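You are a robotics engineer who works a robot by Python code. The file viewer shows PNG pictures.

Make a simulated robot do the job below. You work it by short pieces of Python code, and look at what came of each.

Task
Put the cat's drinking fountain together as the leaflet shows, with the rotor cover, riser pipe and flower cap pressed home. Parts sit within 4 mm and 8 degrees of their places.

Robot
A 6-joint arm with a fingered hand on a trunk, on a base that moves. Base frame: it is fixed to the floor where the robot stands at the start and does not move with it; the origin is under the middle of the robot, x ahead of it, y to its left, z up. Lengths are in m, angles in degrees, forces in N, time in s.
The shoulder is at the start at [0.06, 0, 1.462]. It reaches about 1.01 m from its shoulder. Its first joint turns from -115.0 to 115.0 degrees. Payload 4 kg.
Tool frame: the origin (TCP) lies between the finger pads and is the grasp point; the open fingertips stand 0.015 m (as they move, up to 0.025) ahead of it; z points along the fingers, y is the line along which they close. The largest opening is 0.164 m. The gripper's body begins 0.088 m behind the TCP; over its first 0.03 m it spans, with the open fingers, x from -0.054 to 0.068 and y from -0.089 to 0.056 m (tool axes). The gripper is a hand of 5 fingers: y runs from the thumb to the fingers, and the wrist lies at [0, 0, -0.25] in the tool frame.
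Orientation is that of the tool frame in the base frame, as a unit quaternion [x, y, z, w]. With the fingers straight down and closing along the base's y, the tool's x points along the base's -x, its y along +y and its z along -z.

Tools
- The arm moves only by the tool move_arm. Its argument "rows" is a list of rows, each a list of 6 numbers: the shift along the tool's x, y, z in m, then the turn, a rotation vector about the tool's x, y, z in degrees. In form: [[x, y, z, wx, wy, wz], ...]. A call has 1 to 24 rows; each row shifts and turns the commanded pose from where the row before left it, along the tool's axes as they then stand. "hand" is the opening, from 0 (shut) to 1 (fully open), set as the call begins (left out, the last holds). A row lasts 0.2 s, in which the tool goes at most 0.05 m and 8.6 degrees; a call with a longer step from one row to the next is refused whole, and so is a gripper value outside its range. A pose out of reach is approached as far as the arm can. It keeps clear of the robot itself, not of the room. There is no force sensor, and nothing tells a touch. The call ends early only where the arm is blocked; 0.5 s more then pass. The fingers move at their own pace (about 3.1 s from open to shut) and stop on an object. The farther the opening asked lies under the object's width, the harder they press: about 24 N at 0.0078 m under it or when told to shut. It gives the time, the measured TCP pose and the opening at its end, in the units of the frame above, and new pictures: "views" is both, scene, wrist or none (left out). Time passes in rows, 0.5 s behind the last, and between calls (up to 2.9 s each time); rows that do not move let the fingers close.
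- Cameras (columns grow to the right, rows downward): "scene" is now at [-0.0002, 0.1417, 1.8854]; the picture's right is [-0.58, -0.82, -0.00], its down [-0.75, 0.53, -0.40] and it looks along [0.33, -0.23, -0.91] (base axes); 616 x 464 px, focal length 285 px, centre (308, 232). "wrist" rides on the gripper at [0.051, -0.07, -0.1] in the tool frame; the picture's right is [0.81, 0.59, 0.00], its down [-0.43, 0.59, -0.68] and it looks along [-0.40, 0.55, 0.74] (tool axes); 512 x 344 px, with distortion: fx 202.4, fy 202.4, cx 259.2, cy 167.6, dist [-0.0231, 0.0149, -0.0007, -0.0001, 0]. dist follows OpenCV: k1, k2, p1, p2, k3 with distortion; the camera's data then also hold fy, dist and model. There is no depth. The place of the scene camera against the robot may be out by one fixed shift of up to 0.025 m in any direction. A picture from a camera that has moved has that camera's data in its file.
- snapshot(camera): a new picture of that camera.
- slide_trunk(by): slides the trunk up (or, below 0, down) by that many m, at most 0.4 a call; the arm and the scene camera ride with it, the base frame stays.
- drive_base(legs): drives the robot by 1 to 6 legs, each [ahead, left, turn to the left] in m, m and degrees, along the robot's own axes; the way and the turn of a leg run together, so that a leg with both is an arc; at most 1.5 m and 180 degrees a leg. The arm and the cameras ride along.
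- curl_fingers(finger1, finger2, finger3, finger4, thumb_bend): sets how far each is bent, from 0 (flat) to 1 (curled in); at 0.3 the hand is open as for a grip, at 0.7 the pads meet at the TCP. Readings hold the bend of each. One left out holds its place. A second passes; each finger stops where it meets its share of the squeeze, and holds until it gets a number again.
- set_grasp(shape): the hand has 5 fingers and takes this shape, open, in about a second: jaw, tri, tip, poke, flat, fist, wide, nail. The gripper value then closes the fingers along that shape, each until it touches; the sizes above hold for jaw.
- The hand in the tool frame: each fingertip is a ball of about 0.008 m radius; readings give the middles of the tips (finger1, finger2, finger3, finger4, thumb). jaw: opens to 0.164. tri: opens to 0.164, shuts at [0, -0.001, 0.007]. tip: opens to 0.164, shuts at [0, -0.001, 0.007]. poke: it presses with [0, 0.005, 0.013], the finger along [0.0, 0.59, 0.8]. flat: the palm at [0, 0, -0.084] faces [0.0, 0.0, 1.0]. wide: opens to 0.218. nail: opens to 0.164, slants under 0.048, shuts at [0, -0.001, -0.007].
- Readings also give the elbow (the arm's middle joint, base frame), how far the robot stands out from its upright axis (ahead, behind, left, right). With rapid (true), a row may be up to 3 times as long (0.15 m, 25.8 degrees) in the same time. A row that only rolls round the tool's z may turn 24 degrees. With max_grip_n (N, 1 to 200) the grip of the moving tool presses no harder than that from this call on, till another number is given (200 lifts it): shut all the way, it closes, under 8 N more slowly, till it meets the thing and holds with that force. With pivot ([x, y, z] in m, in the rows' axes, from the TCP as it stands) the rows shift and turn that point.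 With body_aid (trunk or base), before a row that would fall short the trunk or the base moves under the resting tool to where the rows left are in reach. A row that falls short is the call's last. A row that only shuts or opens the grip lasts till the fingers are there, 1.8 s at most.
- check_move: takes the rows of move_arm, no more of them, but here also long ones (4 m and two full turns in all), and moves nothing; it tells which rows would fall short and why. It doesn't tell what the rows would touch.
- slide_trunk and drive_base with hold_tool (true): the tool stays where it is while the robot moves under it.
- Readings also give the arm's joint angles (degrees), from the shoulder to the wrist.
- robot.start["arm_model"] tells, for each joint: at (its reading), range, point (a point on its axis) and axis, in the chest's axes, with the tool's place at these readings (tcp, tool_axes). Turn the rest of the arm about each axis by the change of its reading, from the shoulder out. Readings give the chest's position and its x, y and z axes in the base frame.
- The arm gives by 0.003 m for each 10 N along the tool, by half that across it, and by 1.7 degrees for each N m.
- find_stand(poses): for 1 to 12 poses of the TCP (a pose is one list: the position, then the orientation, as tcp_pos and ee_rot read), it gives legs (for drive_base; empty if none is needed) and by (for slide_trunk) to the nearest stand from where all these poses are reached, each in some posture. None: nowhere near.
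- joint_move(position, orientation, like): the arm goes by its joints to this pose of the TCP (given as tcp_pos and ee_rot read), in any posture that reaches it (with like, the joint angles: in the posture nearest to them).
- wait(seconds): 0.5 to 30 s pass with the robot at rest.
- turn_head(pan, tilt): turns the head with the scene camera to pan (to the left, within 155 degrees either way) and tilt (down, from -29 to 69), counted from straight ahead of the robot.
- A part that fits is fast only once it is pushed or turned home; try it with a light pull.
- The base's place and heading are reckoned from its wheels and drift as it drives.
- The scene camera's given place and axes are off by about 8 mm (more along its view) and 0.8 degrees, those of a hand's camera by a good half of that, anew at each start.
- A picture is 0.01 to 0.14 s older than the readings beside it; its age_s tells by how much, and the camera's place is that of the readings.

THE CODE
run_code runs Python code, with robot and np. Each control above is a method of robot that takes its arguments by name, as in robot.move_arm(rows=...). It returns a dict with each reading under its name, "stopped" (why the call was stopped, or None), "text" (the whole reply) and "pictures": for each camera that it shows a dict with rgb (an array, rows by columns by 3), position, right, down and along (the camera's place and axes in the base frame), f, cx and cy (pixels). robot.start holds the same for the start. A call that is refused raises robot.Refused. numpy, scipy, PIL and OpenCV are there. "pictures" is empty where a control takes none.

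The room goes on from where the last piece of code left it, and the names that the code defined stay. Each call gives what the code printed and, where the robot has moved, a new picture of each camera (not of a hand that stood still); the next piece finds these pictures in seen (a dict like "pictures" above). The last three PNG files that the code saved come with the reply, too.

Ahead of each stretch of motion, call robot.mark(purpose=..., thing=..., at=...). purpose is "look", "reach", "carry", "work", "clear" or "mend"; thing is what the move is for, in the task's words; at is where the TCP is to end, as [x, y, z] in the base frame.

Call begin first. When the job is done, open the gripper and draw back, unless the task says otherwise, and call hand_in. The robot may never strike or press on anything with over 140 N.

Request:
begin()

```text
The code runs in /workdir/runs/start0.
time: 0.0
tcp_pos: [0.0782, -0.3289, 1.0997]
ee_rot: [0.001, 1.0, 0.0, -0.004]
width: 0.1638
shape: jaw
bend: [0.3, 0.3, 0.3, 0.3, 0.3]
fingertips: [[0.0845, -0.0277, 0.0066], [0.0532, 0.0729, 0.0069], [-0.0524, 0.0735, 0.0075], [-0.0853, -0.0272, 0.0076], [-0.0002, -0.0901, 0.0068]]
joint angles: [86.2, 31.7, 0.0, 138.1, -3.7, 10.2, -172.5]
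elbow: [0.0765, -0.2171, 1.7426]
trunk travel left (down, up): [-0.99, 0.0]
robot x, y, heading: [-0.0005, 0.0012, -0.1]
stands out: [0.308, 0.308, 0.308, 0.428]
chest position: [-0.0012, -0.0007, 1.4614]
chest axes: [[1.0, 0.0, 0.0002], [0.0, 1.0, 0.0007], [-0.0002, -0.0007, 1.0]]
head pan, tilt: [-35.2, 66.1]
at 0 s; pictures: scene, wrist
```

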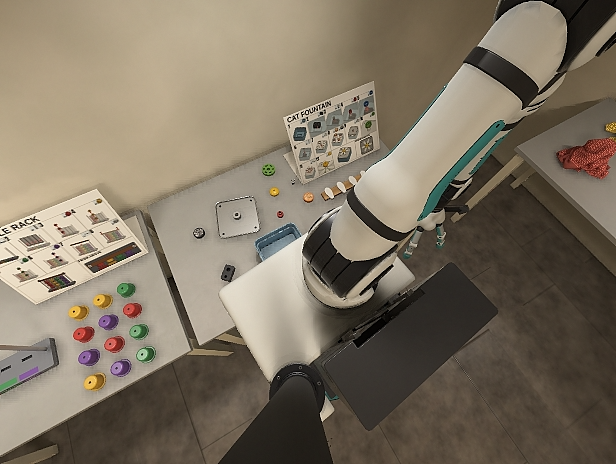

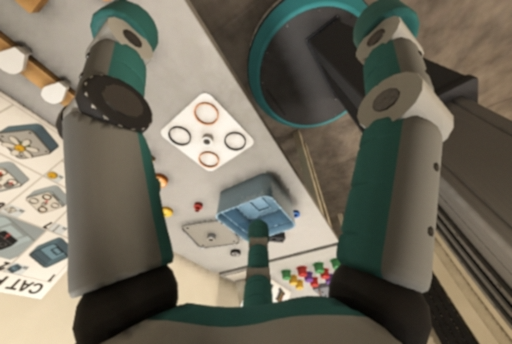

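```python
import numpy as np, cv2
from PIL import Image
s=robot.start
print(s.keys())
for k,v in s.items():
    if k not in('pictures',): print(k, v if k!='text' else '')
for c,p in s['pictures'].items():
    print(c,{k:(v if k!='rgb' else v.shape) for k,v in p.items()})
def up(rgb,box,k,name):
    x0,y0,x1,y1=box
    im=Image.fromarray(rgb[y0:y1,x0:x1]).resize(((x1-x0)*k,(y1-y0)*k),Image.LANCZOS); im.save(name)
up(s['pictures']['scene']['rgb'],(140,60,420,320),4,'a.png')
up(s['pictures']['wrist']['rgb'],(0,0,512,344),2,'b.png')
```

```text
dict_keys(['stopped', 'text', 'time', 'tcp_pos', 'ee_rot', 'width', 'shape', 'bend', 'fingertips', 'joint angles', 'elbow', 'trunk travel left (down, up)', 'robot x, y, heading', 'stands out', 'chest position', 'chest axes', 'head pan, tilt', 'pictures', 'arm_model'])
stopped None
text 
time 0.0
tcp_pos [0.0782, -0.3289, 1.0997]
ee_rot [0.001, 1.0, 0.0, -0.004]
width 0.1638
shape jaw
bend [0.3, 0.3, 0.3, 0.3, 0.3]
fingertips [[0.0845, -0.0277, 0.0066], [0.0532, 0.0729, 0.0069], [-0.0524, 0.0735, 0.0075], [-0.0853, -0.0272, 0.0076], [-0.0002, -0.0901, 0.0068]]
joint angles [86.2, 31.7, 0.0, 138.1, -3.7, 10.2, -172.5]
elbow [0.0765, -0.2171, 1.7426]
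trunk travel left (down, up) [-0.99, 0.0]
robot x, y, heading [-0.0005, 0.0012, -0.1]
stands out [0.308, 0.308, 0.308, 0.428]
chest position [-0.0012, -0.0007, 1.4614]
chest axes [[1.0, 0.0, 0.0002], [0.0, 1.0, 0.0007], [-0.0002, -0.0007, 1.0]]
head pan, tilt [-35.2, 66.1]
arm_model {'at': [86.19, 31.69, 0.0, 138.07, -3.69, 10.2, -172.46], 'range': [[-112.0, 112.0], [-18.0, 155.0], [0.0, 0.0], [2.0, 147.0], [-164.0, 164.0], [-81.0, 81.0], [-172.0, 172.0]], 'point': [[0.0603, 0.0009, -0.0997], [0.0603, 0.001, 0.0003], [0.0641, -0.0544, 0.0904], [0.0749, -0.2168, 0.2802], [0.079, -0.278, 0.1598], [0.0822, -0.327, -0.1106], [0.0813, -0.3272, -0.1806]], 'axis': [[-0.0002, -0.0007, -1.0], [0.9978, 0.0665, -0.0003], [0.0, 0.0, 0.0], [0.9978, 0.0665, -0.0003], [0.0116, -0.1781, -0.984], [0.9915, 0.1295, -0.0117], [-0.0115, -0.0024, -0.9999]], 'slides': [False, False, False, False, False, False, False], 'tcp': [0.0793, -0.3276, -0.3606], 'tool_axes': [[-0.9999, 0.0019, 0.0115], [0.0018, 1.0, -0.0025], [-0.0115, -0.0024, -0.9999]]}
scene {'position': array([-2.0000e-04,  1.4170e-01,  1.8854e+00]), 'right': array([-5.762e-01, -8.173e-01, -7.000e-04]), 'down': array([-0.7472,  0.5271, -0.4048]), 'along': array([ 0.3312, -0.2327, -0.9144]), 'f': 285.1, 'cx': 308.0, 'cy': 232.0, 'age_s': 0.037, 'rgb': (464, 616, 3)}
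wrist {'position': array([ 0.028 , -0.3992,  1.2023]), 'right': array([-0.8077,  0.5895,  0.0082]), 'down': array([0.4419, 0.5961, 0.6703]), 'along': array([ 0.3902,  0.545 , -0.742 ]), 'f': 202.4, 'cx': 259.2, 'cy': 167.6, 'fy': 202.4, 'dist': array([-0.0231,  0.0149, -0.0007, -0.0001,  0.    ]), 'model': 'radial', 'age_s': 0.037, 'rgb': (344, 512, 3)}
at 0 s; pictures: a.png, b.png
```

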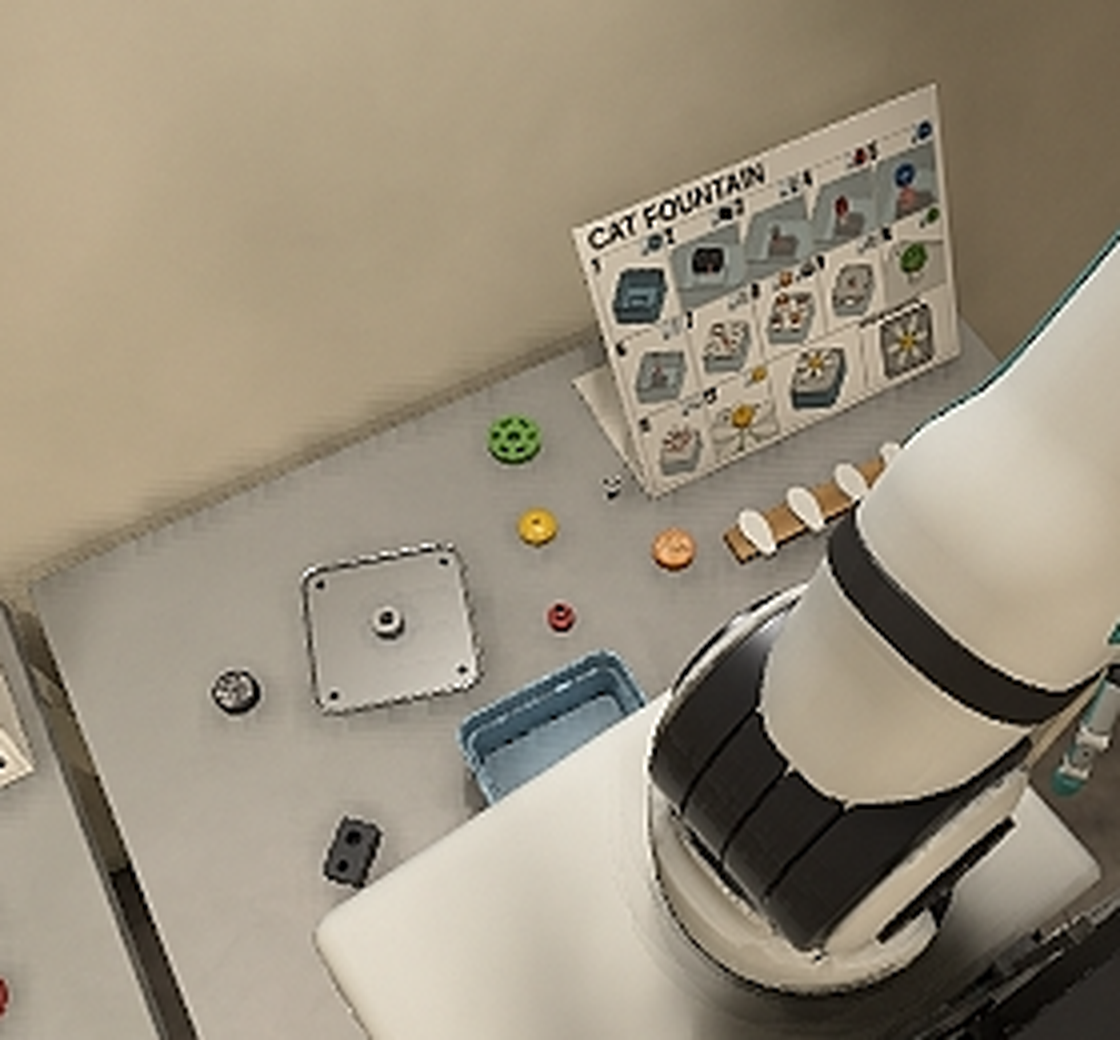

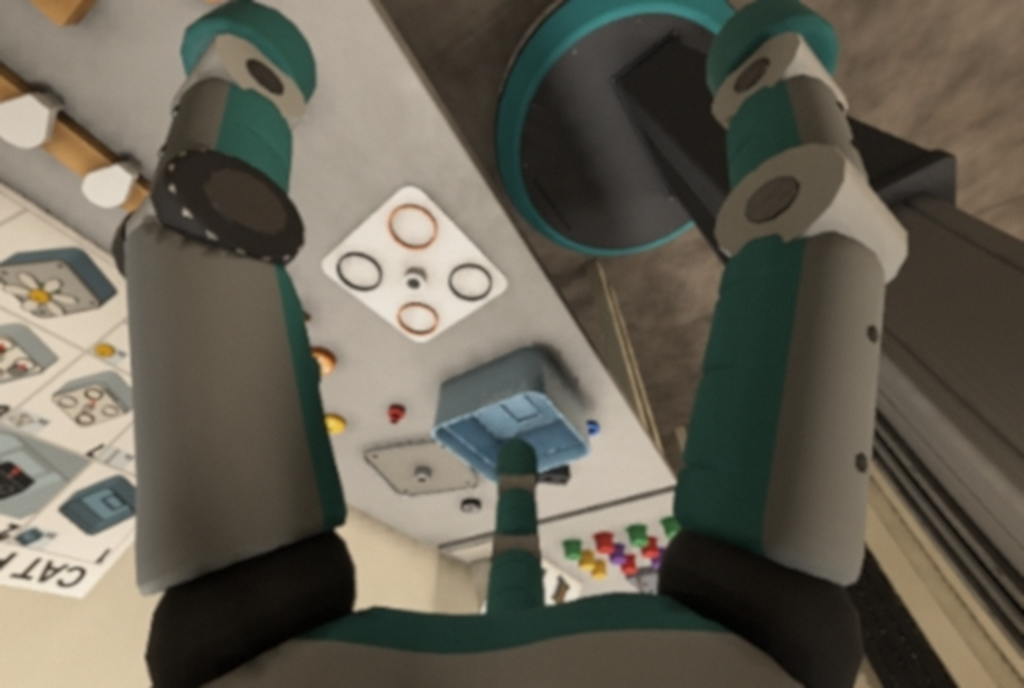

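```python
from scipy.spatial.transform import Rotation as R
def ray(p,u,v):
    if 'dist' in p and p.get('dist') is not None:
        K=np.array([[p['f'],0,p['cx']],[0,p.get('fy',p['f']),p['cy']],[0,0,1]])
        x,y=cv2.undistortPoints(np.array([[[u,v]]],float),K,np.array(p['dist'],float))[0,0]
    else:
        x=(u-p['cx'])/p['f']; y=(v-p['cy'])/p['f']
    d=np.array(p['along'])+x*np.array(p['right'])+y*np.array(p['down'])
    return np.array(p['position']),d/np.linalg.norm(d)
def onz(p,u,v,z):
    o,d=ray(p,u,v); return o+d*(z-o[2])/d[2]
def tri(*obs):
    A=np.zeros((3,3));b=np.zeros(3);rs=[]
    for p,u,v in obs:
        o,d=ray(p,u,v);M=np.eye(3)-np.outer(d,d);A+=M;b+=M@o;rs.append((o,M))
    X=np.linalg.solve(A,b)
    return X,[round(float(np.linalg.norm(M@(X-o))),4) for o,M in rs]
def proj(p,X):
    X=np.atleast_2d(np.array(X,float))-np.array(p['position'])
    x=X@np.array(p['right']);y=X@np.array(p['down']);z=X@np.array(p['along'])
    x=x/z;y=y/z
    if p.get('dist') is not None:
        k1,k2,p1,p2,k3=p['dist'];r2=x*x+y*y;f=1+k1*r2+k2*r2*r2+k3*r2**3
        x,y=x*f+2*p1*x*y+p2*(r2+2*x*x),y*f+p1*(r2+2*y*y)+2*p2*x*y
    return np.stack([p['cx']+p['f']*x,p['cy']+p.get('fy',p['f'])*y],1)
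np.set_printoptions(precision=4,suppress=True)
S0=s['pictures']['scene'];W0=s['pictures']['wrist']
print('red',tri((S0,280,214),(W0,198.5,206.5)))
print('lid hub',tri((S0,237,215.5),(W0,211,237)))
print('dark',tri((S0,199,233),(W0,235,252.5)))
print('yellow',tri((S0,274.3,191.5),(W0,167,212)))
for n,(u,v) in dict(tl=(148,205),tr=(381,140),bl=(200,343),leafL=(303,184),leafR=(380,149),green=(268.5,170),orange=(308,197),pump=(228,273)).items(): print(n,onz(S0,u,v,0.75))
```

```text
red (array([ 0.5227, -0.0792,  0.7923]), [0.0125, 0.0125])
lid hub (array([0.6171, 0.0756, 0.803 ]), [0.012, 0.012])
dark (array([0.6401, 0.244 , 0.7958]), [0.0125, 0.0125])
yellow (array([ 0.6363, -0.1205,  0.7889]), [0.0111, 0.0111])
tl [0.9403 0.37   0.75  ]
tr [ 0.615  -0.7448  0.75  ]
bl [0.2737 0.4406 0.75  ]
leafL [ 0.6265 -0.2704  0.75  ]
leafR [ 0.5744 -0.7027  0.75  ]
green [ 0.7879 -0.18    0.75  ]
orange [ 0.5551 -0.2488  0.75  ]
pump [0.4498 0.2263 0.75  ]
at 0 s; pictures: none, as the robot has not moved
```

```python
robot.mark(purpose="look",thing="fountain parts on the table",at=[0.078,-0.329,1.10])
r=robot.slide_trunk(by=-0.22,hold_tool=True); print(r['text'])
r=robot.turn_head(pan=-10,tilt=55); print(r['text'])
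S1=r['pictures']['scene']
up(S1['rgb'],(100,80,560,400),3,'a.png')
```

```text
time: 1.8
tcp_pos: [0.0805, -0.3307, 1.1012]
ee_rot: [0.001, 1.0, -0.002, -0.011]
width: 0.1638
shape: jaw
bend: [0.3, 0.3, 0.3, 0.3, 0.3]
fingertips: [[0.0845, -0.0277, 0.0066], [0.0532, 0.0729, 0.0069], [-0.0524, 0.0735, 0.0075], [-0.0853, -0.0272, 0.0076], [-0.0002, -0.0901, 0.0068]]
joint angles: [85.5, 17.0, 0.0, 140.9, -3.6, 22.0, -172.1]
elbow: [0.0701, -0.1401, 1.7107]
out of reach, approached as far as the arm can: row 1
trunk travel left (down, up): [-0.912, 0.078]
robot x, y, heading: [-0.0005, 0.0012, -0.1]
stands out: [0.308, 0.308, 0.308, 0.428]
chest position: [-0.0, -0.0008, 1.3844]
chest axes: [[1.0, 0.0, 0.0002], [0.0, 1.0, 0.0005], [-0.0002, -0.0005, 1.0]]
head pan, tilt: [-35.2, 66.1]
time: 3.1
tcp_pos: [0.0805, -0.3307, 1.1008]
ee_rot: [0.001, 1.0, -0.002, -0.011]
width: 0.1638
shape: jaw
bend: [0.3, 0.3, 0.3, 0.3, 0.3]
fingertips: [[0.0845, -0.0277, 0.0066], [0.0532, 0.0729, 0.0069], [-0.0524, 0.0735, 0.0075], [-0.0853, -0.0272, 0.0076], [-0.0002, -0.0901, 0.0068]]
joint angles: [85.6, 17.1, 0.0, 140.9, -3.6, 22.0, -172.1]
elbow: [0.0701, -0.1401, 1.7107]
trunk travel left (down, up): [-0.912, 0.078]
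robot x, y, heading: [-0.0005, 0.0012, -0.1]
stands out: [0.308, 0.308, 0.308, 0.428]
chest position: [-0.0, -0.0008, 1.3844]
chest axes: [[1.0, 0.0, 0.0002], [0.0, 1.0, 0.0004], [-0.0002, -0.0004, 1.0]]
head pan, tilt: [-10.1, 55.1]
at 3 s; pictures: scene, wrist, a.png
```

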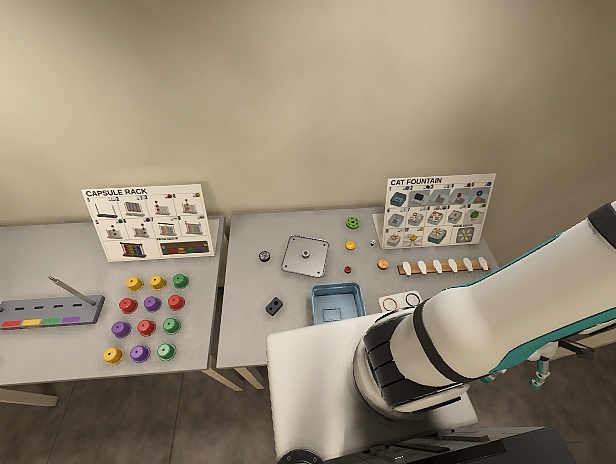

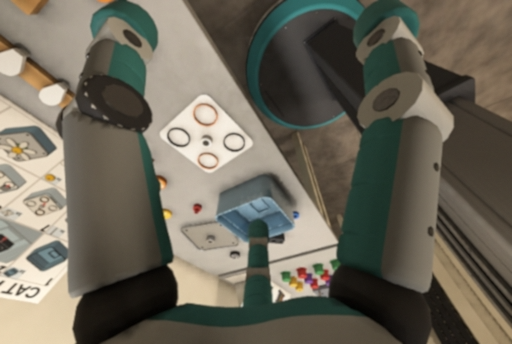

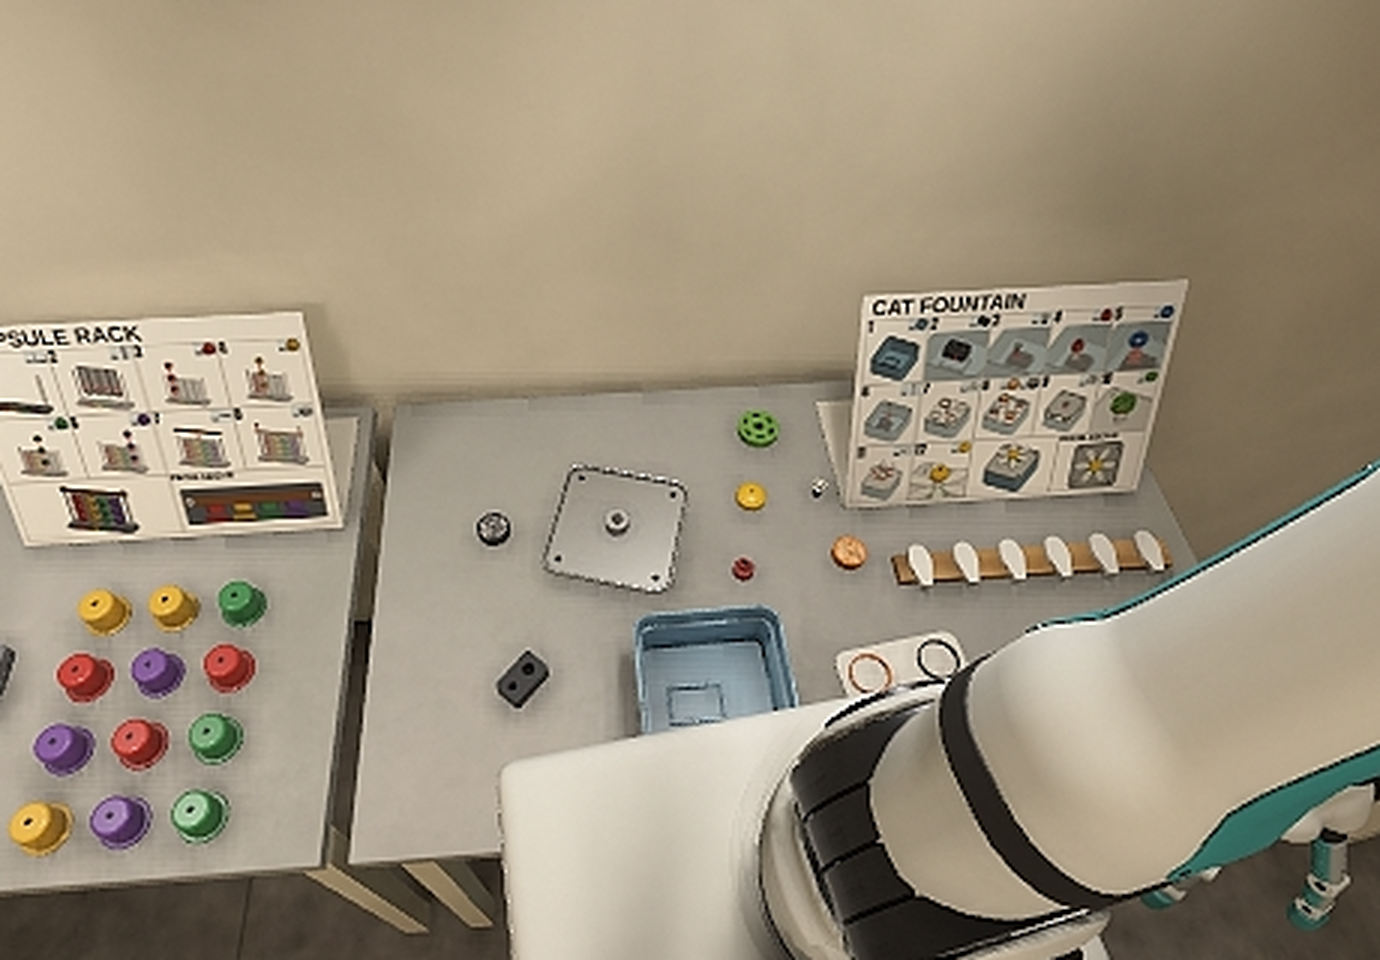

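```python
print({k:v for k,v in S1.items() if k!='rgb'})
f=lambda u,v:(u/3+100,v/3+80)
for n,(u,v) in dict(leafBL=(845,506),leafBR=(1135,492),tabTL=(397,403),tabBL=(352,862),tabB=(497,857),tabT=(815,382),green=(757,430),yellow=(751,497),red=(743,569),orange=(849,553),dark=(493,530),pump=(523,680),lid=(617,525),rackL=(897,570),rackR=(1168,556),shaft=(818,490),seat=(696,703)).items(): print(n,onz(S1,*f(u,v),0.78))
for z in (1.0,1.04,1.08): print(z,onz(S1,*f(863,295),z),onz(S1,*f(1187,280),z))
AM=s['arm_model']
def fk(j,chest):
    T=np.eye(4); pts=[]
    for i in range(7):
        ax=np.array(AM['axis'][i]);p=np.array(AM['point'][i])
        pts.append((T@np.r_[p,1])[:3]+chest)
        if np.linalg.norm(ax)<.5: continue
        Rm=R.from_rotvec(ax/np.linalg.norm(ax)*np.radians(j[i]-AM['at'][i])).as_matrix()
        M=np.eye(4);M[:3,:3]=Rm;M[:3,3]=p-Rm@p;T=T@M
    return (T@np.r_[AM['tcp'],1])[:3]+chest, T[:3,:3]@np.array(AM['tool_axes']).T, np.array(pts)
print(fk(r['joint angles'],np.array(r['chest position']))[:2], r['tcp_pos'])
print(R.from_quat(r['ee_rot']).as_matrix())
```

```text
{'position': array([0.0305, 0.1686, 1.8244]), 'right': array([-0.1745, -0.9847, -0.0005]), 'down': array([-0.8071,  0.1433, -0.5727]), 'along': array([ 0.564 , -0.0996, -0.8197]), 'f': 285.1, 'cx': 308.0, 'cy': 232.0, 'age_s': 0.027}
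leafBL [ 0.6079 -0.2545  0.78  ]
leafBR [ 0.5573 -0.6751  0.78  ]
tabTL [0.9101 0.3722 0.78  ]
tabBL [0.2567 0.438  0.78  ]
tabB [0.2335 0.2778 0.78  ]
tabT [ 0.8371 -0.2814  0.78  ]
green [ 0.7612 -0.166   0.78  ]
yellow [ 0.6461 -0.126   0.78  ]
red [ 0.5356 -0.0853  0.78  ]
orange [ 0.534  -0.2356  0.78  ]
dark [0.6564 0.245  0.78  ]
pump [0.4325 0.227  0.78  ]
lid [0.634  0.0721 0.78  ]
rackL [ 0.4975 -0.2915  0.78  ]
rackR [ 0.4528 -0.6664  0.78  ]
shaft [ 0.6408 -0.2246  0.78  ]
seat [0.3658 0.019  0.78  ]
1.0 [ 0.8029 -0.2965  1.    ] [ 0.7528 -0.744   1.    ]
1.04 [ 0.7655 -0.274   1.04  ] [ 0.7178 -0.6997  1.04  ]
1.08 [ 0.728  -0.2514  1.08  ] [ 0.6827 -0.6554  1.08  ]
(array([ 0.0797, -0.3281,  1.1005]), array([[-0.9997,  0.0029, -0.0236],
       [ 0.003 ,  1.    , -0.0031],
       [ 0.0236, -0.0032, -0.9997]])) [0.0805, -0.3307, 1.1008]
[[-0.9998  0.002  -0.022 ]
 [ 0.002   1.     -0.004 ]
 [ 0.022  -0.004  -0.9998]]
at 3 s; pictures: none, as the robot has not moved
```

```python
from scipy.spatial.transform import Slerp
from scipy.optimize import least_squares
import pickle
LOG=[]   # (tag, reading, pictures)
cur=r
def pose(rd=None):
    rd=rd or cur
    return np.array(rd['tcp_pos']),R.from_quat(rd['ee_rot'])
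# camera in the tool frame, from the start reading
p0,R0=pose(s)
CR=R0.inv().as_matrix()@np.stack([W0['right'],W0['down'],W0['along']],1); CR=R.from_matrix(CR).as_matrix()
CP=R0.inv().apply(W0['position']-p0); print(CR,CP)
def down(psi,tilt=0,tdir=0):
    # fingers down, yaw psi; then leaned by tilt so the fingers point toward heading tdir
    Rb=R.from_euler('z',psi,degrees=True)*R.from_quat([0,1,0,0])
    ax=np.array([np.sin(np.radians(tdir)),-np.cos(np.radians(tdir)),0])
    return R.from_rotvec(ax*np.radians(tilt))*Rb
def ik(p,Rt,j0=None,chest=None):
    chest=np.array(cur['chest position']) if chest is None else np.array(chest)
    j0=np.array(cur['joint angles'] if j0 is None else j0,float)
    idx=[0,1,3,4,5,6]
    def res(x):
        j=np.zeros(7);j[idx]=x;pp,RR,_=fk(j,chest)
        return np.r_[pp-p,0.3*(R.from_matrix(RR)*Rt.inv()).as_rotvec(),1e-7*(x-j0[idx])]
    o=least_squares(res,j0[idx]);j=np.zeros(7);j[idx]=o.x
    return np.round(j,1),round(float(np.linalg.norm(o.fun[:6])),4)
def dense(wps,start,blend=0.0):
    P=[start[0]]+[np.array(w[0],float) for w in wps];Q=[start[1]]+[w[1] for w in wps]
    ps=[];qs=[]
    for i in range(len(P)-1):
        n=max(2,int(max(np.linalg.norm(P[i+1]-P[i])/0.001,np.degrees((Q[i+1]*Q[i].inv()).magnitude())/0.172))+1)
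        t=np.linspace(0,1,n,endpoint=False)
        ps.append(P[i]+t[:,None]*(P[i+1]-P[i]));qs.append(Slerp([0,1],R.concatenate([Q[i],Q[i+1]]))(t).as_quat())
    ps=np.vstack(ps+[P[-1][None]]);qs=np.vstack(qs+[Q[-1].as_quat()[None]])
    for i in range(1,len(qs)):
        if qs[i]@qs[i-1]<0: qs[i]*=-1
    k=int(blend/0.001)
    if k>0:
        def sm(a):
            out=a.copy();c=np.vstack([np.zeros((1,a.shape[1])),np.cumsum(a,0)])
            for i in range(len(a)):
                h=min(k,i,len(a)-1-i);out[i]=(c[i+h+1]-c[i-h])/(2*h+1)
            return out
        ps=sm(ps);qs=sm(qs)
    return ps,R.from_quat(qs)
def plan(wps,v=0.045,blend=0.03,start=None,vend=None):
    start=start or CMD
    ps,qs=dense(wps,start,blend)
    ds=np.maximum(np.linalg.norm(np.diff(ps,axis=0),axis=1),np.degrees((qs[1:]*qs[:-1].inv()).magnitude())*0.05/8.6)
    S=np.r_[0,np.cumsum(ds)];L=S[-1]
    vend=vend or v*0.35
    # step lengths: ease in, ease out
    for n in range(1,200):
        st=np.minimum(v,np.minimum(v*0.5*(1+np.arange(n)),vend*(1.7**np.arange(n))[::-1]))
        if st.sum()>=L: break
    t=np.cumsum(st)/st.sum()*L
    out=[(np.array([np.interp(x,S,ps[:,i]) for i in range(3)]),qs[min(len(S)-1,int(np.searchsorted(S,x-1e-9)))]) for x in t]
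    out[-1]=(np.array(wps[-1][0],float),wps[-1][1])
    return out
def torows(poses,start):
    rows=[];p,Q=start
    for p2,Q2 in poses:
        rows.append([float(x) for x in np.r_[Q.inv().apply(p2-p),np.degrees((Q.inv()*Q2).as_rotvec())]]);p,Q=p2,Q2
    return rows
def brief(rd):
    p,Q=pose(rd)
    print('t',rd['time'],'tcp',p,'err mm',np.round((p-CMD[0])*1000,1),'rot err',np.round(np.degrees((Q*CMD[1].inv()).as_rotvec()),1),'w',rd['width'],'j',rd['joint angles'],'chest z',rd['chest position'][2],'stopped',rd['stopped'])
    for l in rd['text'].split('\n'):
        if any(w in l for w in('reach','block','short','back')): print('  !!',l)
def run(poses,hand=None,views='both',tag='',**kw):
    global cur,CMD
    rows=torows(poses,CMD)
    for i in range(0,len(rows),24):
        last=i+24>=len(rows)
        a=dict(rows=rows[i:i+24],**kw)
        if hand is not None and i==0: a['hand']=float(hand)
        if last and views!='none': a['views']=views
        cur=robot.move_arm(**a); CMD=poses[min(i+24,len(rows))-1]
        brief(cur)
        if cur['stopped'] or 'out of reach' in cur['text']:
            CMD=pose(); break
    LOG.append((tag,cur))
    return cur
def go(wps,hand=None,v=0.045,blend=0.03,vend=None,**kw):
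    return run(plan(wps,v,blend,vend=vend),hand,**kw)
CMD=pose()
al=np.array([0.89,-0.107,-0.44]);al/=np.linalg.norm(al)
dn=np.array([0,0,1.])-al*al[2];dn/=np.linalg.norm(dn)
Rv=R.from_matrix(np.stack([np.cross(dn,al),dn,al],1)@CR.T)
LC=np.array([0.653,-0.47,0.92])
pv=LC-0.27*al-Rv.apply(CP)+np.array([-0.007,0.085,0.0])*0+dn*0.02
print(pv,Rv.as_matrix(),ik(pv,Rv))
pl=plan([(pv,Rv)]);print(len(pl))
print(robot.check_move(rows=torows(pl,CMD))['text'])
```

```text
[[ 0.8089 -0.4354 -0.3951]
 [ 0.5879  0.597   0.5458]
 [-0.0018 -0.6738  0.7389]] [ 0.0509 -0.0704 -0.1022]
[ 0.5385 -0.4562  0.9937] [[-0.446   0.8178  0.3636]
 [ 0.8684  0.4938 -0.0455]
 [-0.2167  0.2954 -0.9305]] (array([  49. ,   59.2,    0. ,   85.2,   37.4,   23.8, -111.1]), 0.0)
13
every row is in reach
fingertips at the last pose, as now bent (base frame): [[0.48, -0.395, 0.961], [0.576, -0.373, 0.998], [0.623, -0.466, 1.021], [0.555, -0.543, 0.998], [0.466, -0.5, 0.961]]
at 3 s; pictures: scene, wrist
```

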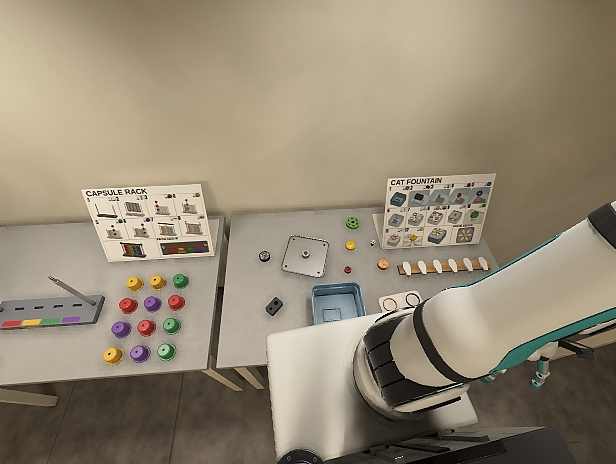

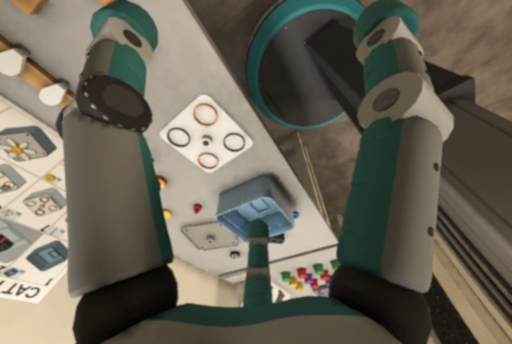

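```python
robot.mark(purpose="look",thing="leaflet",at=[float(x) for x in pv])
r=run(pl,tag='leaflet')
W2=r['pictures']['wrist'];S2=r['pictures']['scene']
p,Q=pose();print(Q.inv().apply(W2['position']-p))
Image.fromarray(W2['rgb'][::-1,::-1]).resize((1536,1032),Image.LANCZOS).save('a.png')
```

```text
t 7.0 tcp [ 0.5389 -0.4546  0.9939] err mm [0.4 1.6 0.2] rot err [-0.1 -0.   0. ] w 0.1638 j [49.0, 58.6, 0.0, 86.2, 38.2, 23.3, -112.0] chest z 1.3846 stopped None
[ 0.0516 -0.0723 -0.1011]
at 7 s; pictures: scene, wrist, a.png
```

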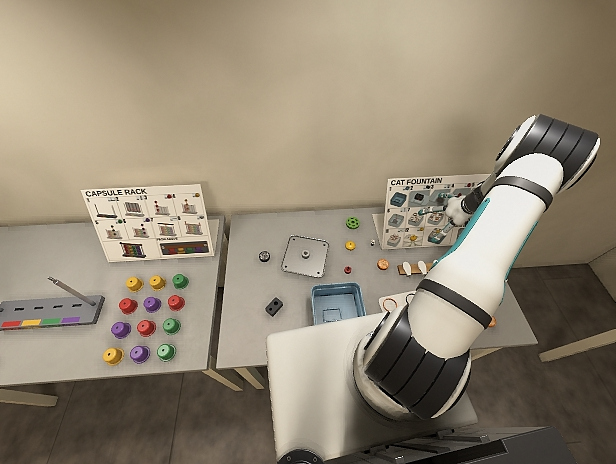

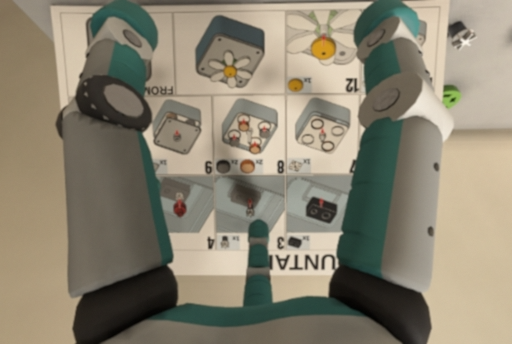

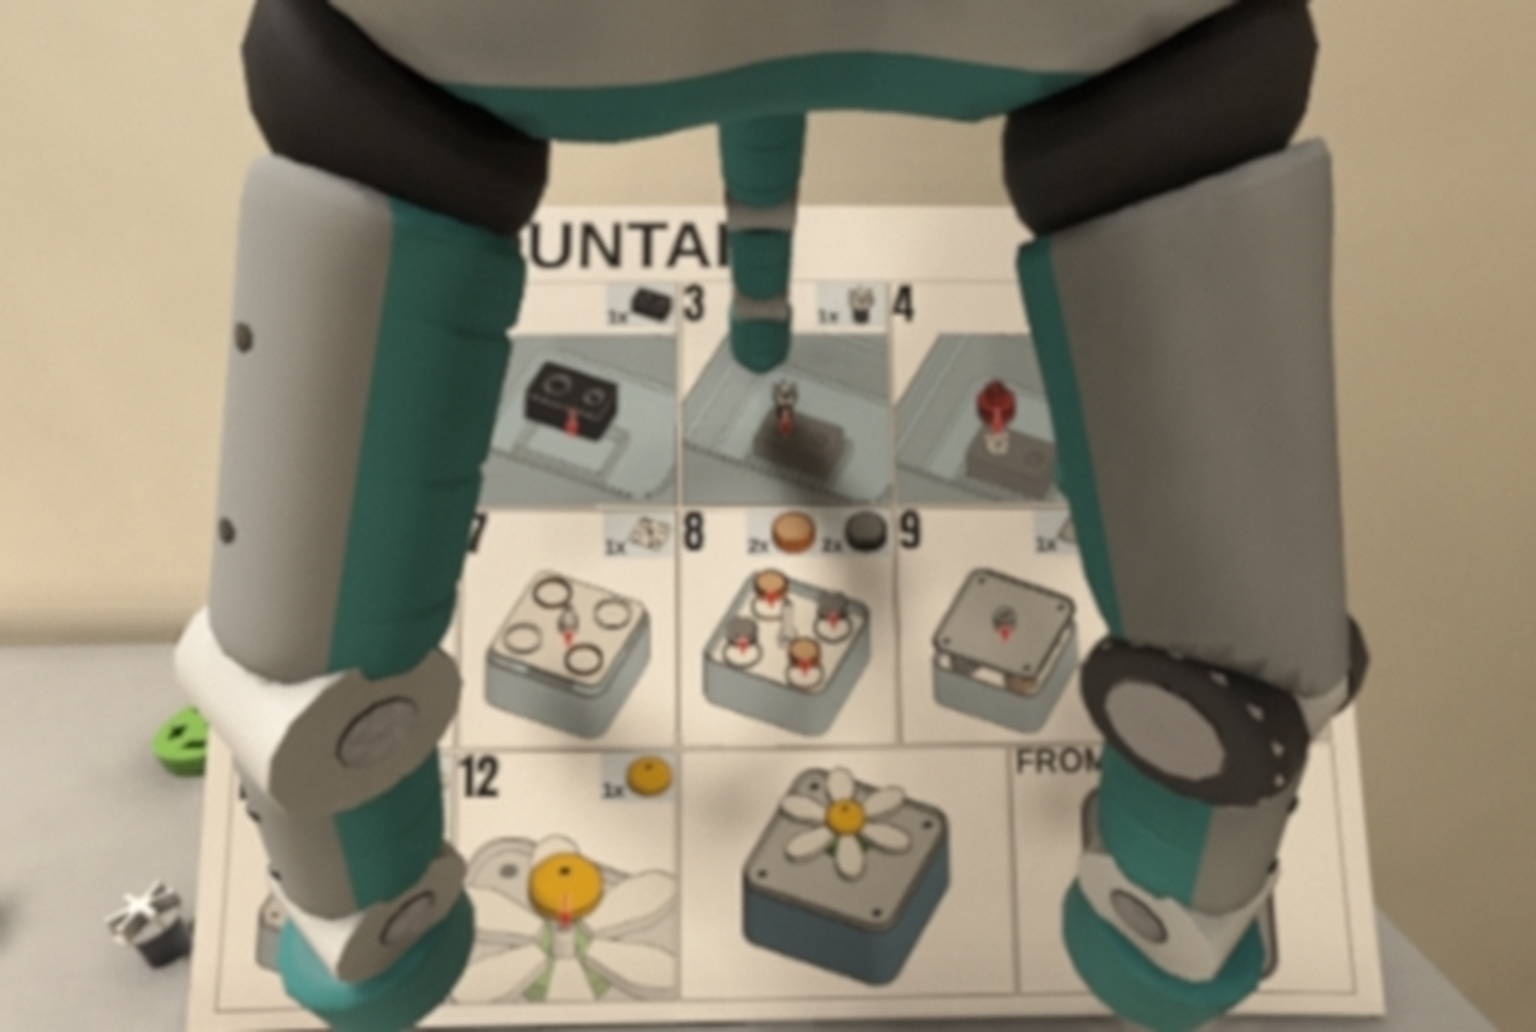

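```python
side=np.array([-0.12,-0.993,0]);
pv2=pv+side*0.125+al*0.025
robot.mark(purpose="look",thing="leaflet",at=[float(x) for x in pv2])
r=go([(pv2,Rv)],tag='leafletR')
W3=r['pictures']['wrist'];S3=r['pictures']['scene']
p,Q=pose();print(Q.inv().apply(W3['position']-p), CMD[1].inv().apply(W3['position']-CMD[0]), Rv.inv().apply(W2['position']-pv))
Image.fromarray(W3['rgb'][::-1,::-1][70:,140:370]).resize((230*5,274*5),Image.BICUBIC).save('a.png')
Image.fromarray(W2['rgb'][::-1,::-1][70:,140:370]).resize((230*5,274*5),Image.BICUBIC).save('b.png')
```

```text
t 8.4 tcp [ 0.5448 -0.5819  0.9829] err mm [-1.   1.1  0.3] rot err [-0.1 -0.1  0.2] w 0.1638 j [55.5, 75.0, 0.0, 53.7, 25.8, 39.4, -103.1] chest z 1.3847 stopped None
[ 0.0515 -0.071  -0.1013] [ 0.0526 -0.0716 -0.1018] [ 0.0529 -0.0711 -0.1011]
at 8 s; pictures: scene, wrist, a.png, b.png
```

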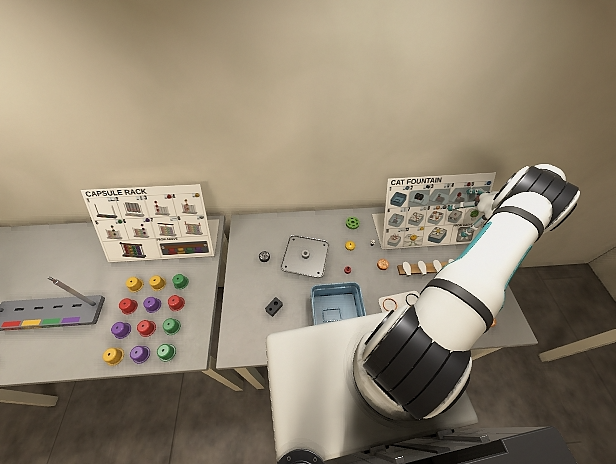

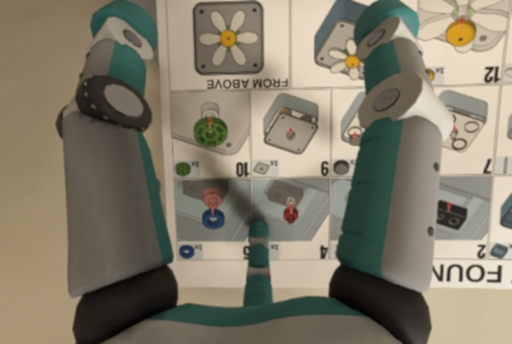

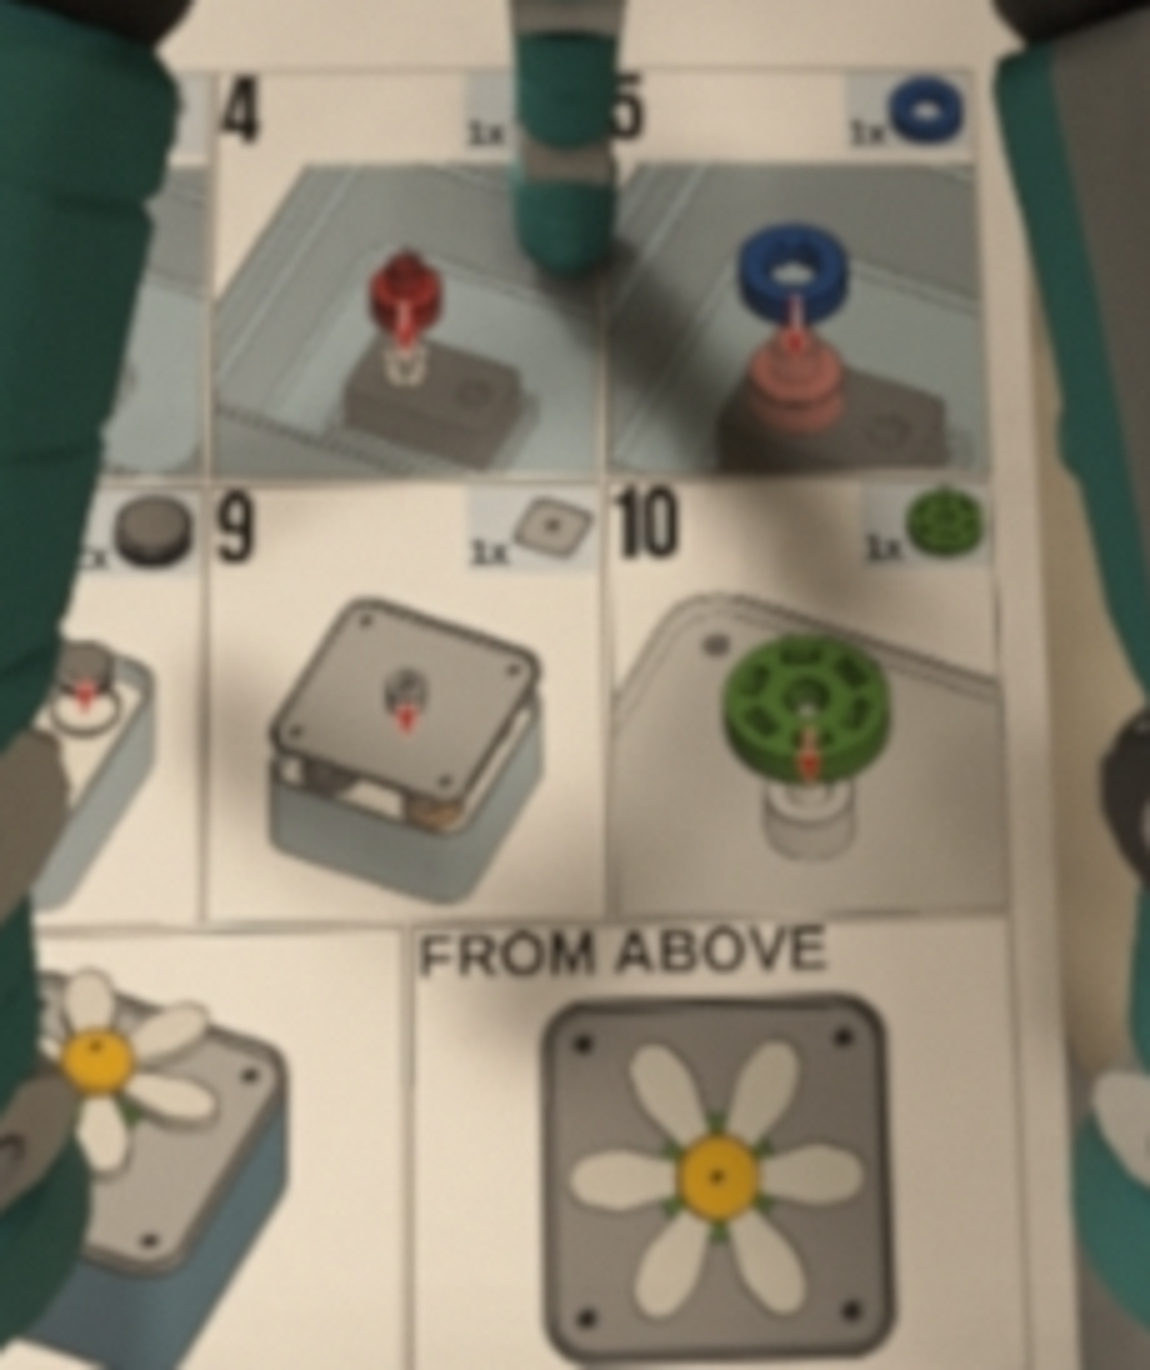

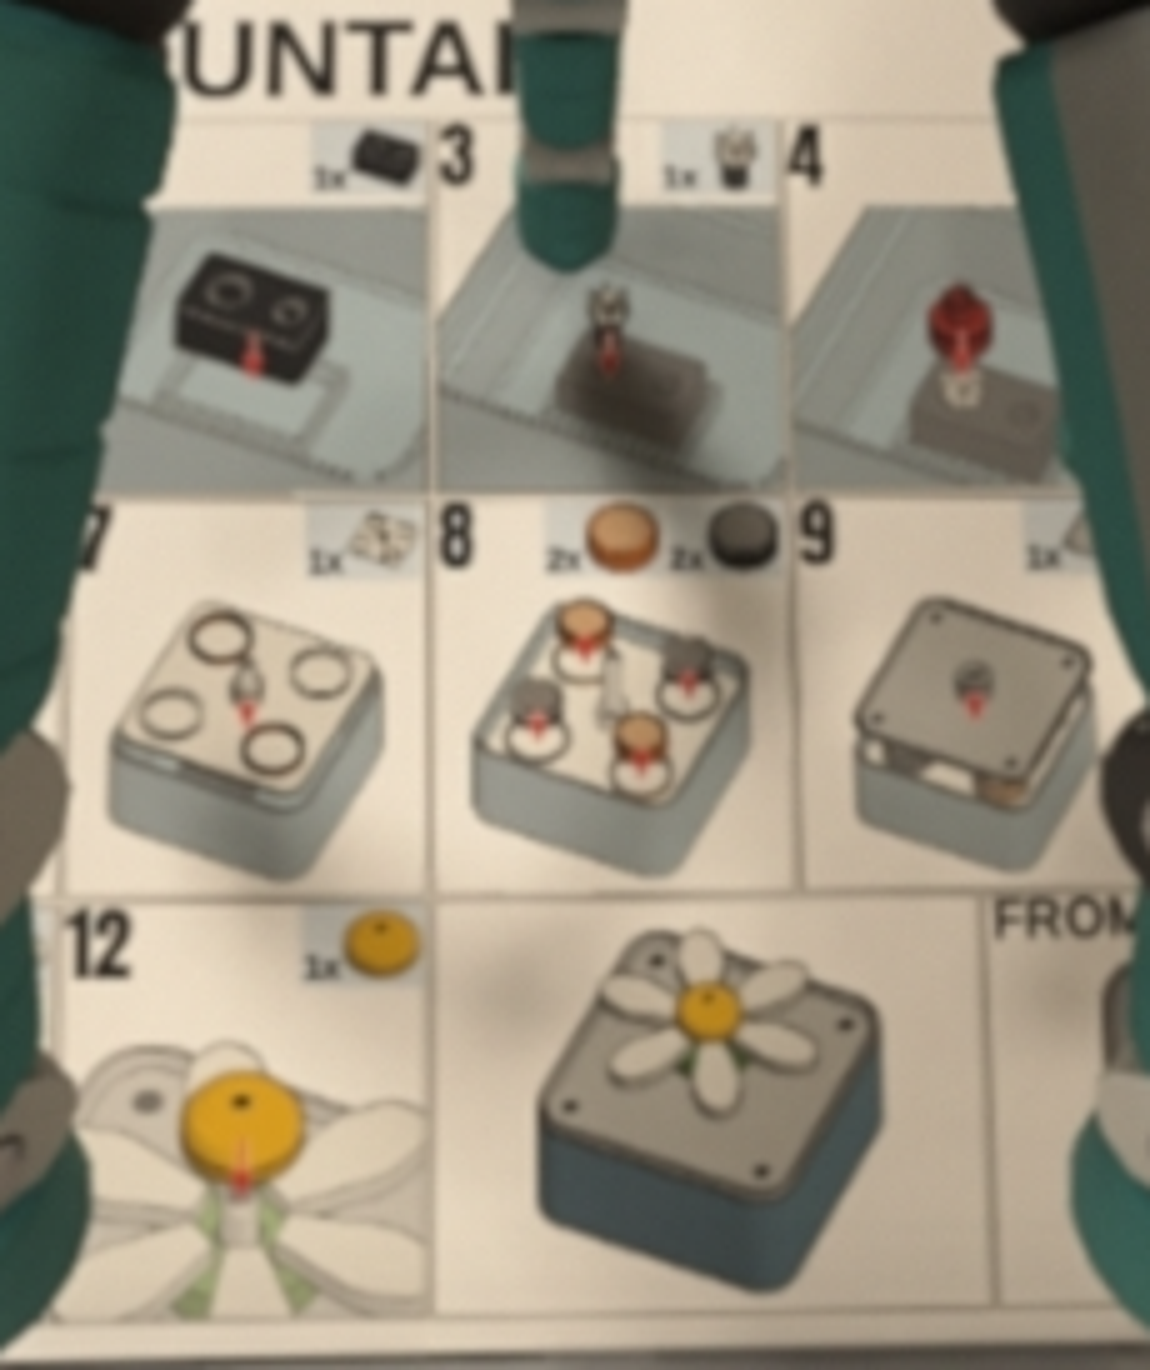

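```python
pv3=pv-side*0.14+al*0.025-dn*0.015
robot.mark(purpose="look",thing="leaflet",at=[float(x) for x in pv3])
r=go([(pv3,Rv)],tag='leafletL')
W4=r['pictures']['wrist'];S4=r['pictures']['scene']
p,Q=pose();print(Q.inv().apply(W4['position']-p), CMD[1].inv().apply(W4['position']-CMD[0]))
Image.fromarray(W4['rgb'][::-1,::-1][70:,140:370]).resize((230*5,274*5),Image.BICUBIC).save('a.png')
up(S4['rgb'],(380,230,560,380),6,'b.png')
```

```text
t 10.6 tcp [ 0.5715 -0.3173  0.9713] err mm [0.4 1.8 2.1] rot err [-0.1 -0.   0. ] w 0.1637 j [36.1, 55.1, 0.0, 100.0, 61.0, 11.6, -124.0] chest z 1.3842 stopped None
[ 0.0518 -0.0716 -0.1015] [ 0.0527 -0.0698 -0.1033]
at 11 s; pictures: scene, wrist, a.png, b.png
```

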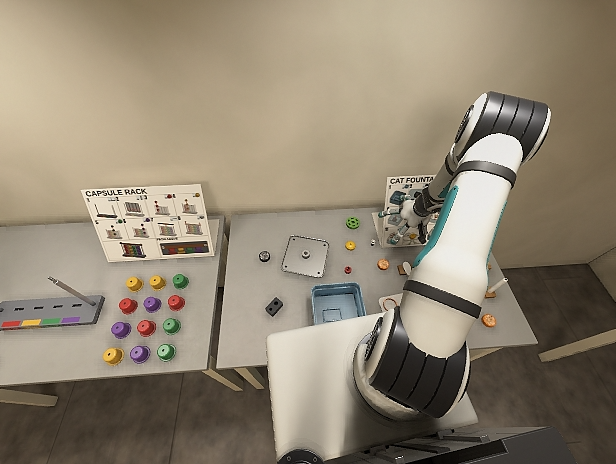

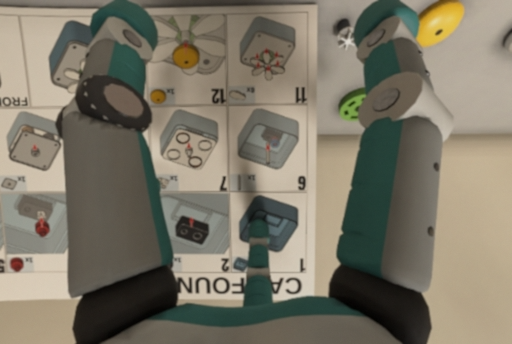

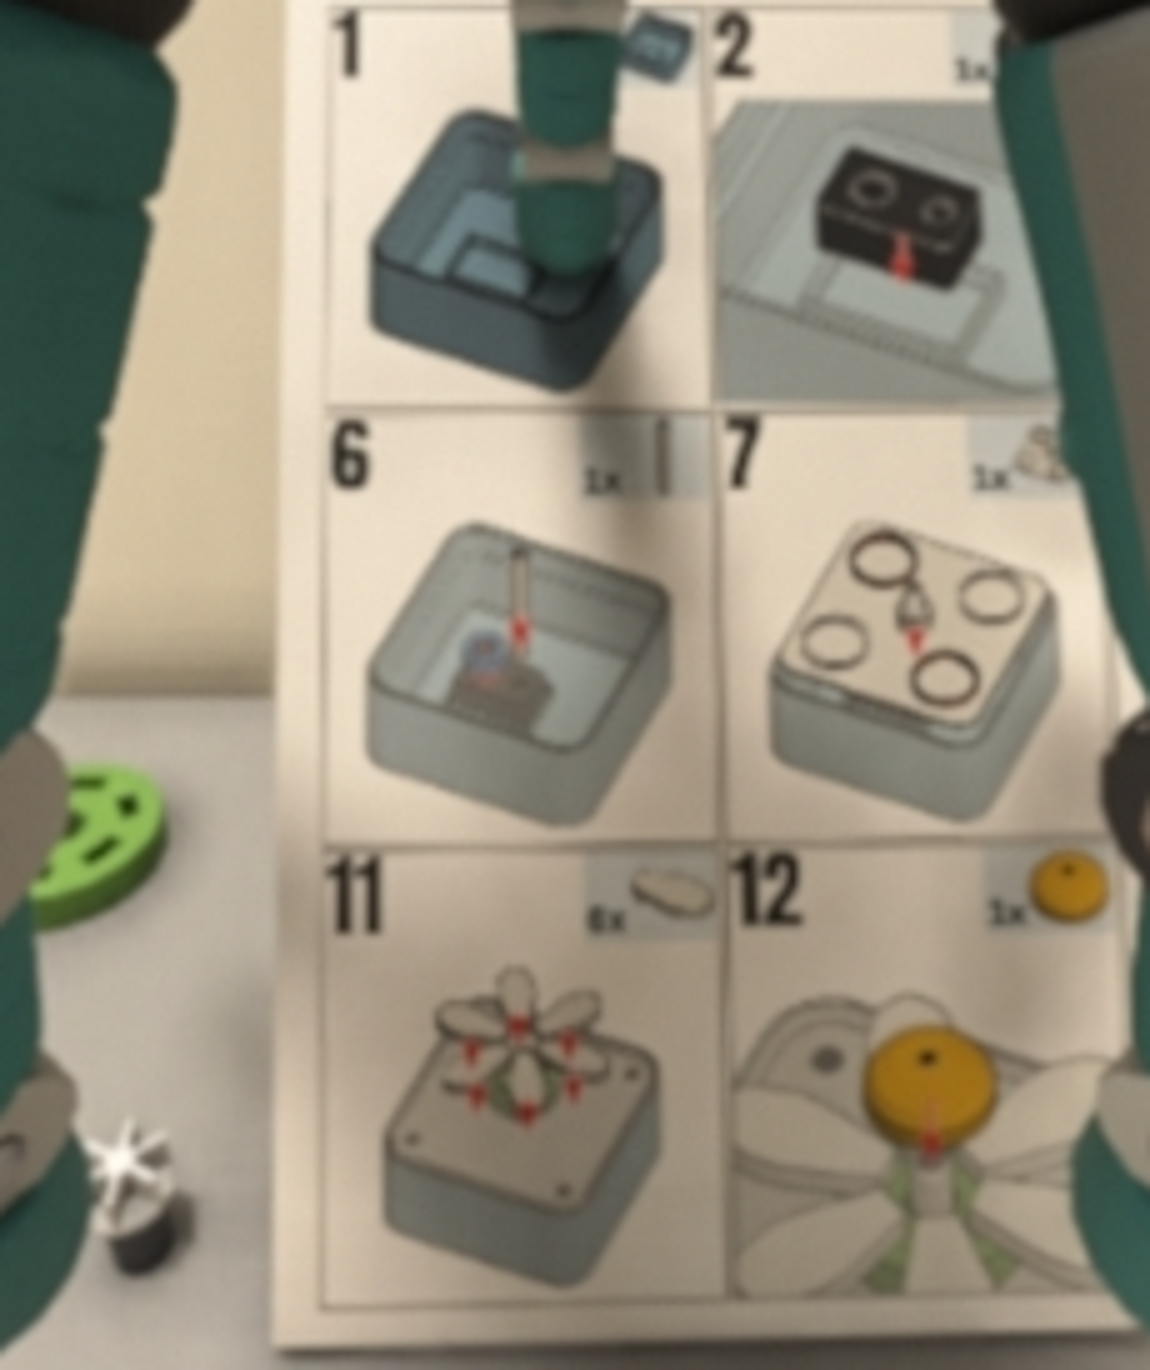

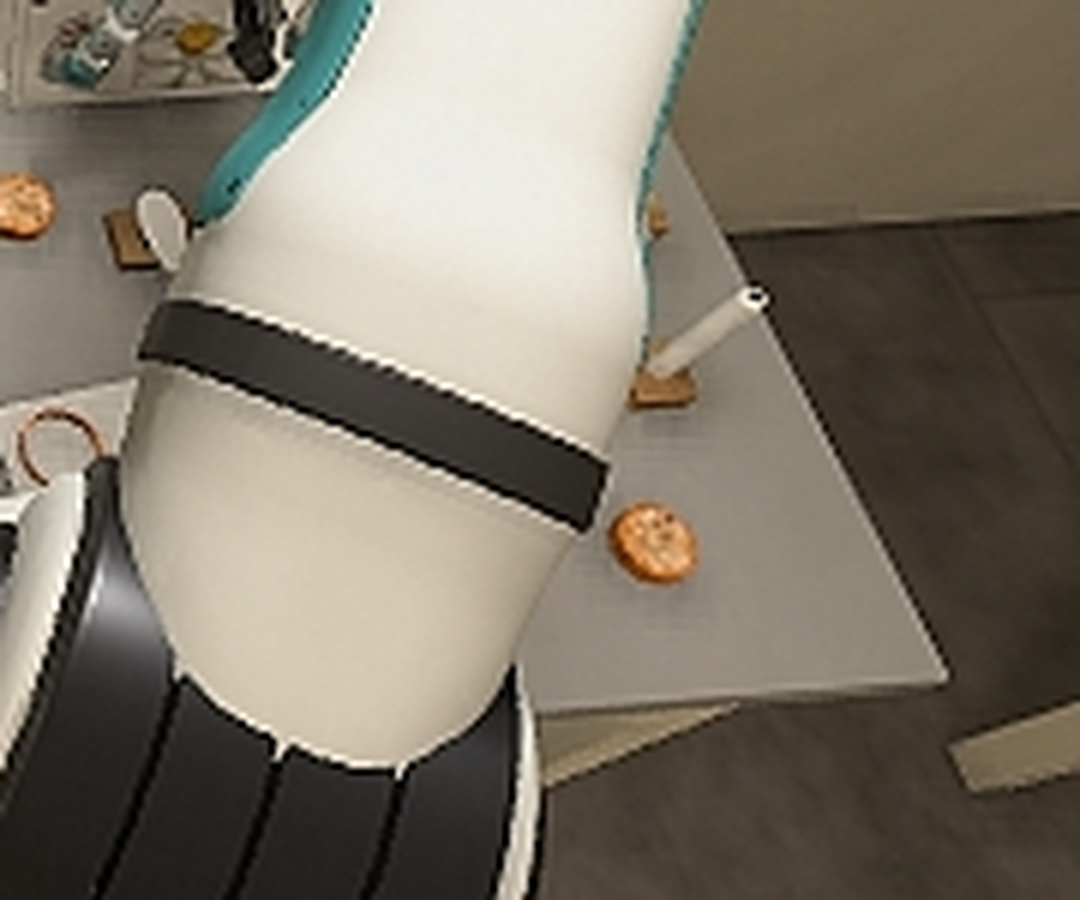

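```python
from PIL import ImageDraw
def zoom(p,box,k,name,pts=None,curves=None,gamma=1.0,grid=10,flip=False):
    x0,y0,x1,y1=[int(round(b)) for b in box]
    H,W=p['rgb'].shape[:2];x0=max(x0,0);y0=max(y0,0);x1=min(x1,W);y1=min(y1,H)
    a=(255*(p['rgb'][y0:y1,x0:x1]/255.)**gamma).astype(np.uint8)
    im=Image.fromarray(a).resize(((x1-x0)*k,(y1-y0)*k),Image.BICUBIC);d=ImageDraw.Draw(im)
    T=lambda u,v:((u-x0+0.5)*k,(v-y0+0.5)*k)
    if grid:
        for u in range(-(-x0//grid)*grid,x1,grid):
            X=T(u,0)[0];d.line([X,0,X,8],fill=(255,255,0));d.text((X+2,8),str(u),fill=(255,0,255))
        for v in range(-(-y0//grid)*grid,y1,grid):
            Y=T(0,v)[1];d.line([0,Y,8,Y],fill=(255,255,0));d.text((10,Y-5),str(v),fill=(255,0,255))
    for c in (curves or []):
        d.line([T(*q) for q in c],fill=(0,255,0),width=1)
    for q in (pts if pts is not None else []):
        X,Y=T(*q);d.line([X-4,Y,X+4,Y],fill=(255,0,0));d.line([X,Y-4,X,Y+4],fill=(255,0,0))
    if name: im.save(name)
    return im
zoom(S1,(255,270,375,335),12,'a.png',gamma=0.7)
zoom(W0,(150,85,310,265),7,'b.png',gamma=0.8)
```

```text
at 11 s; pictures: a.png, b.png
```

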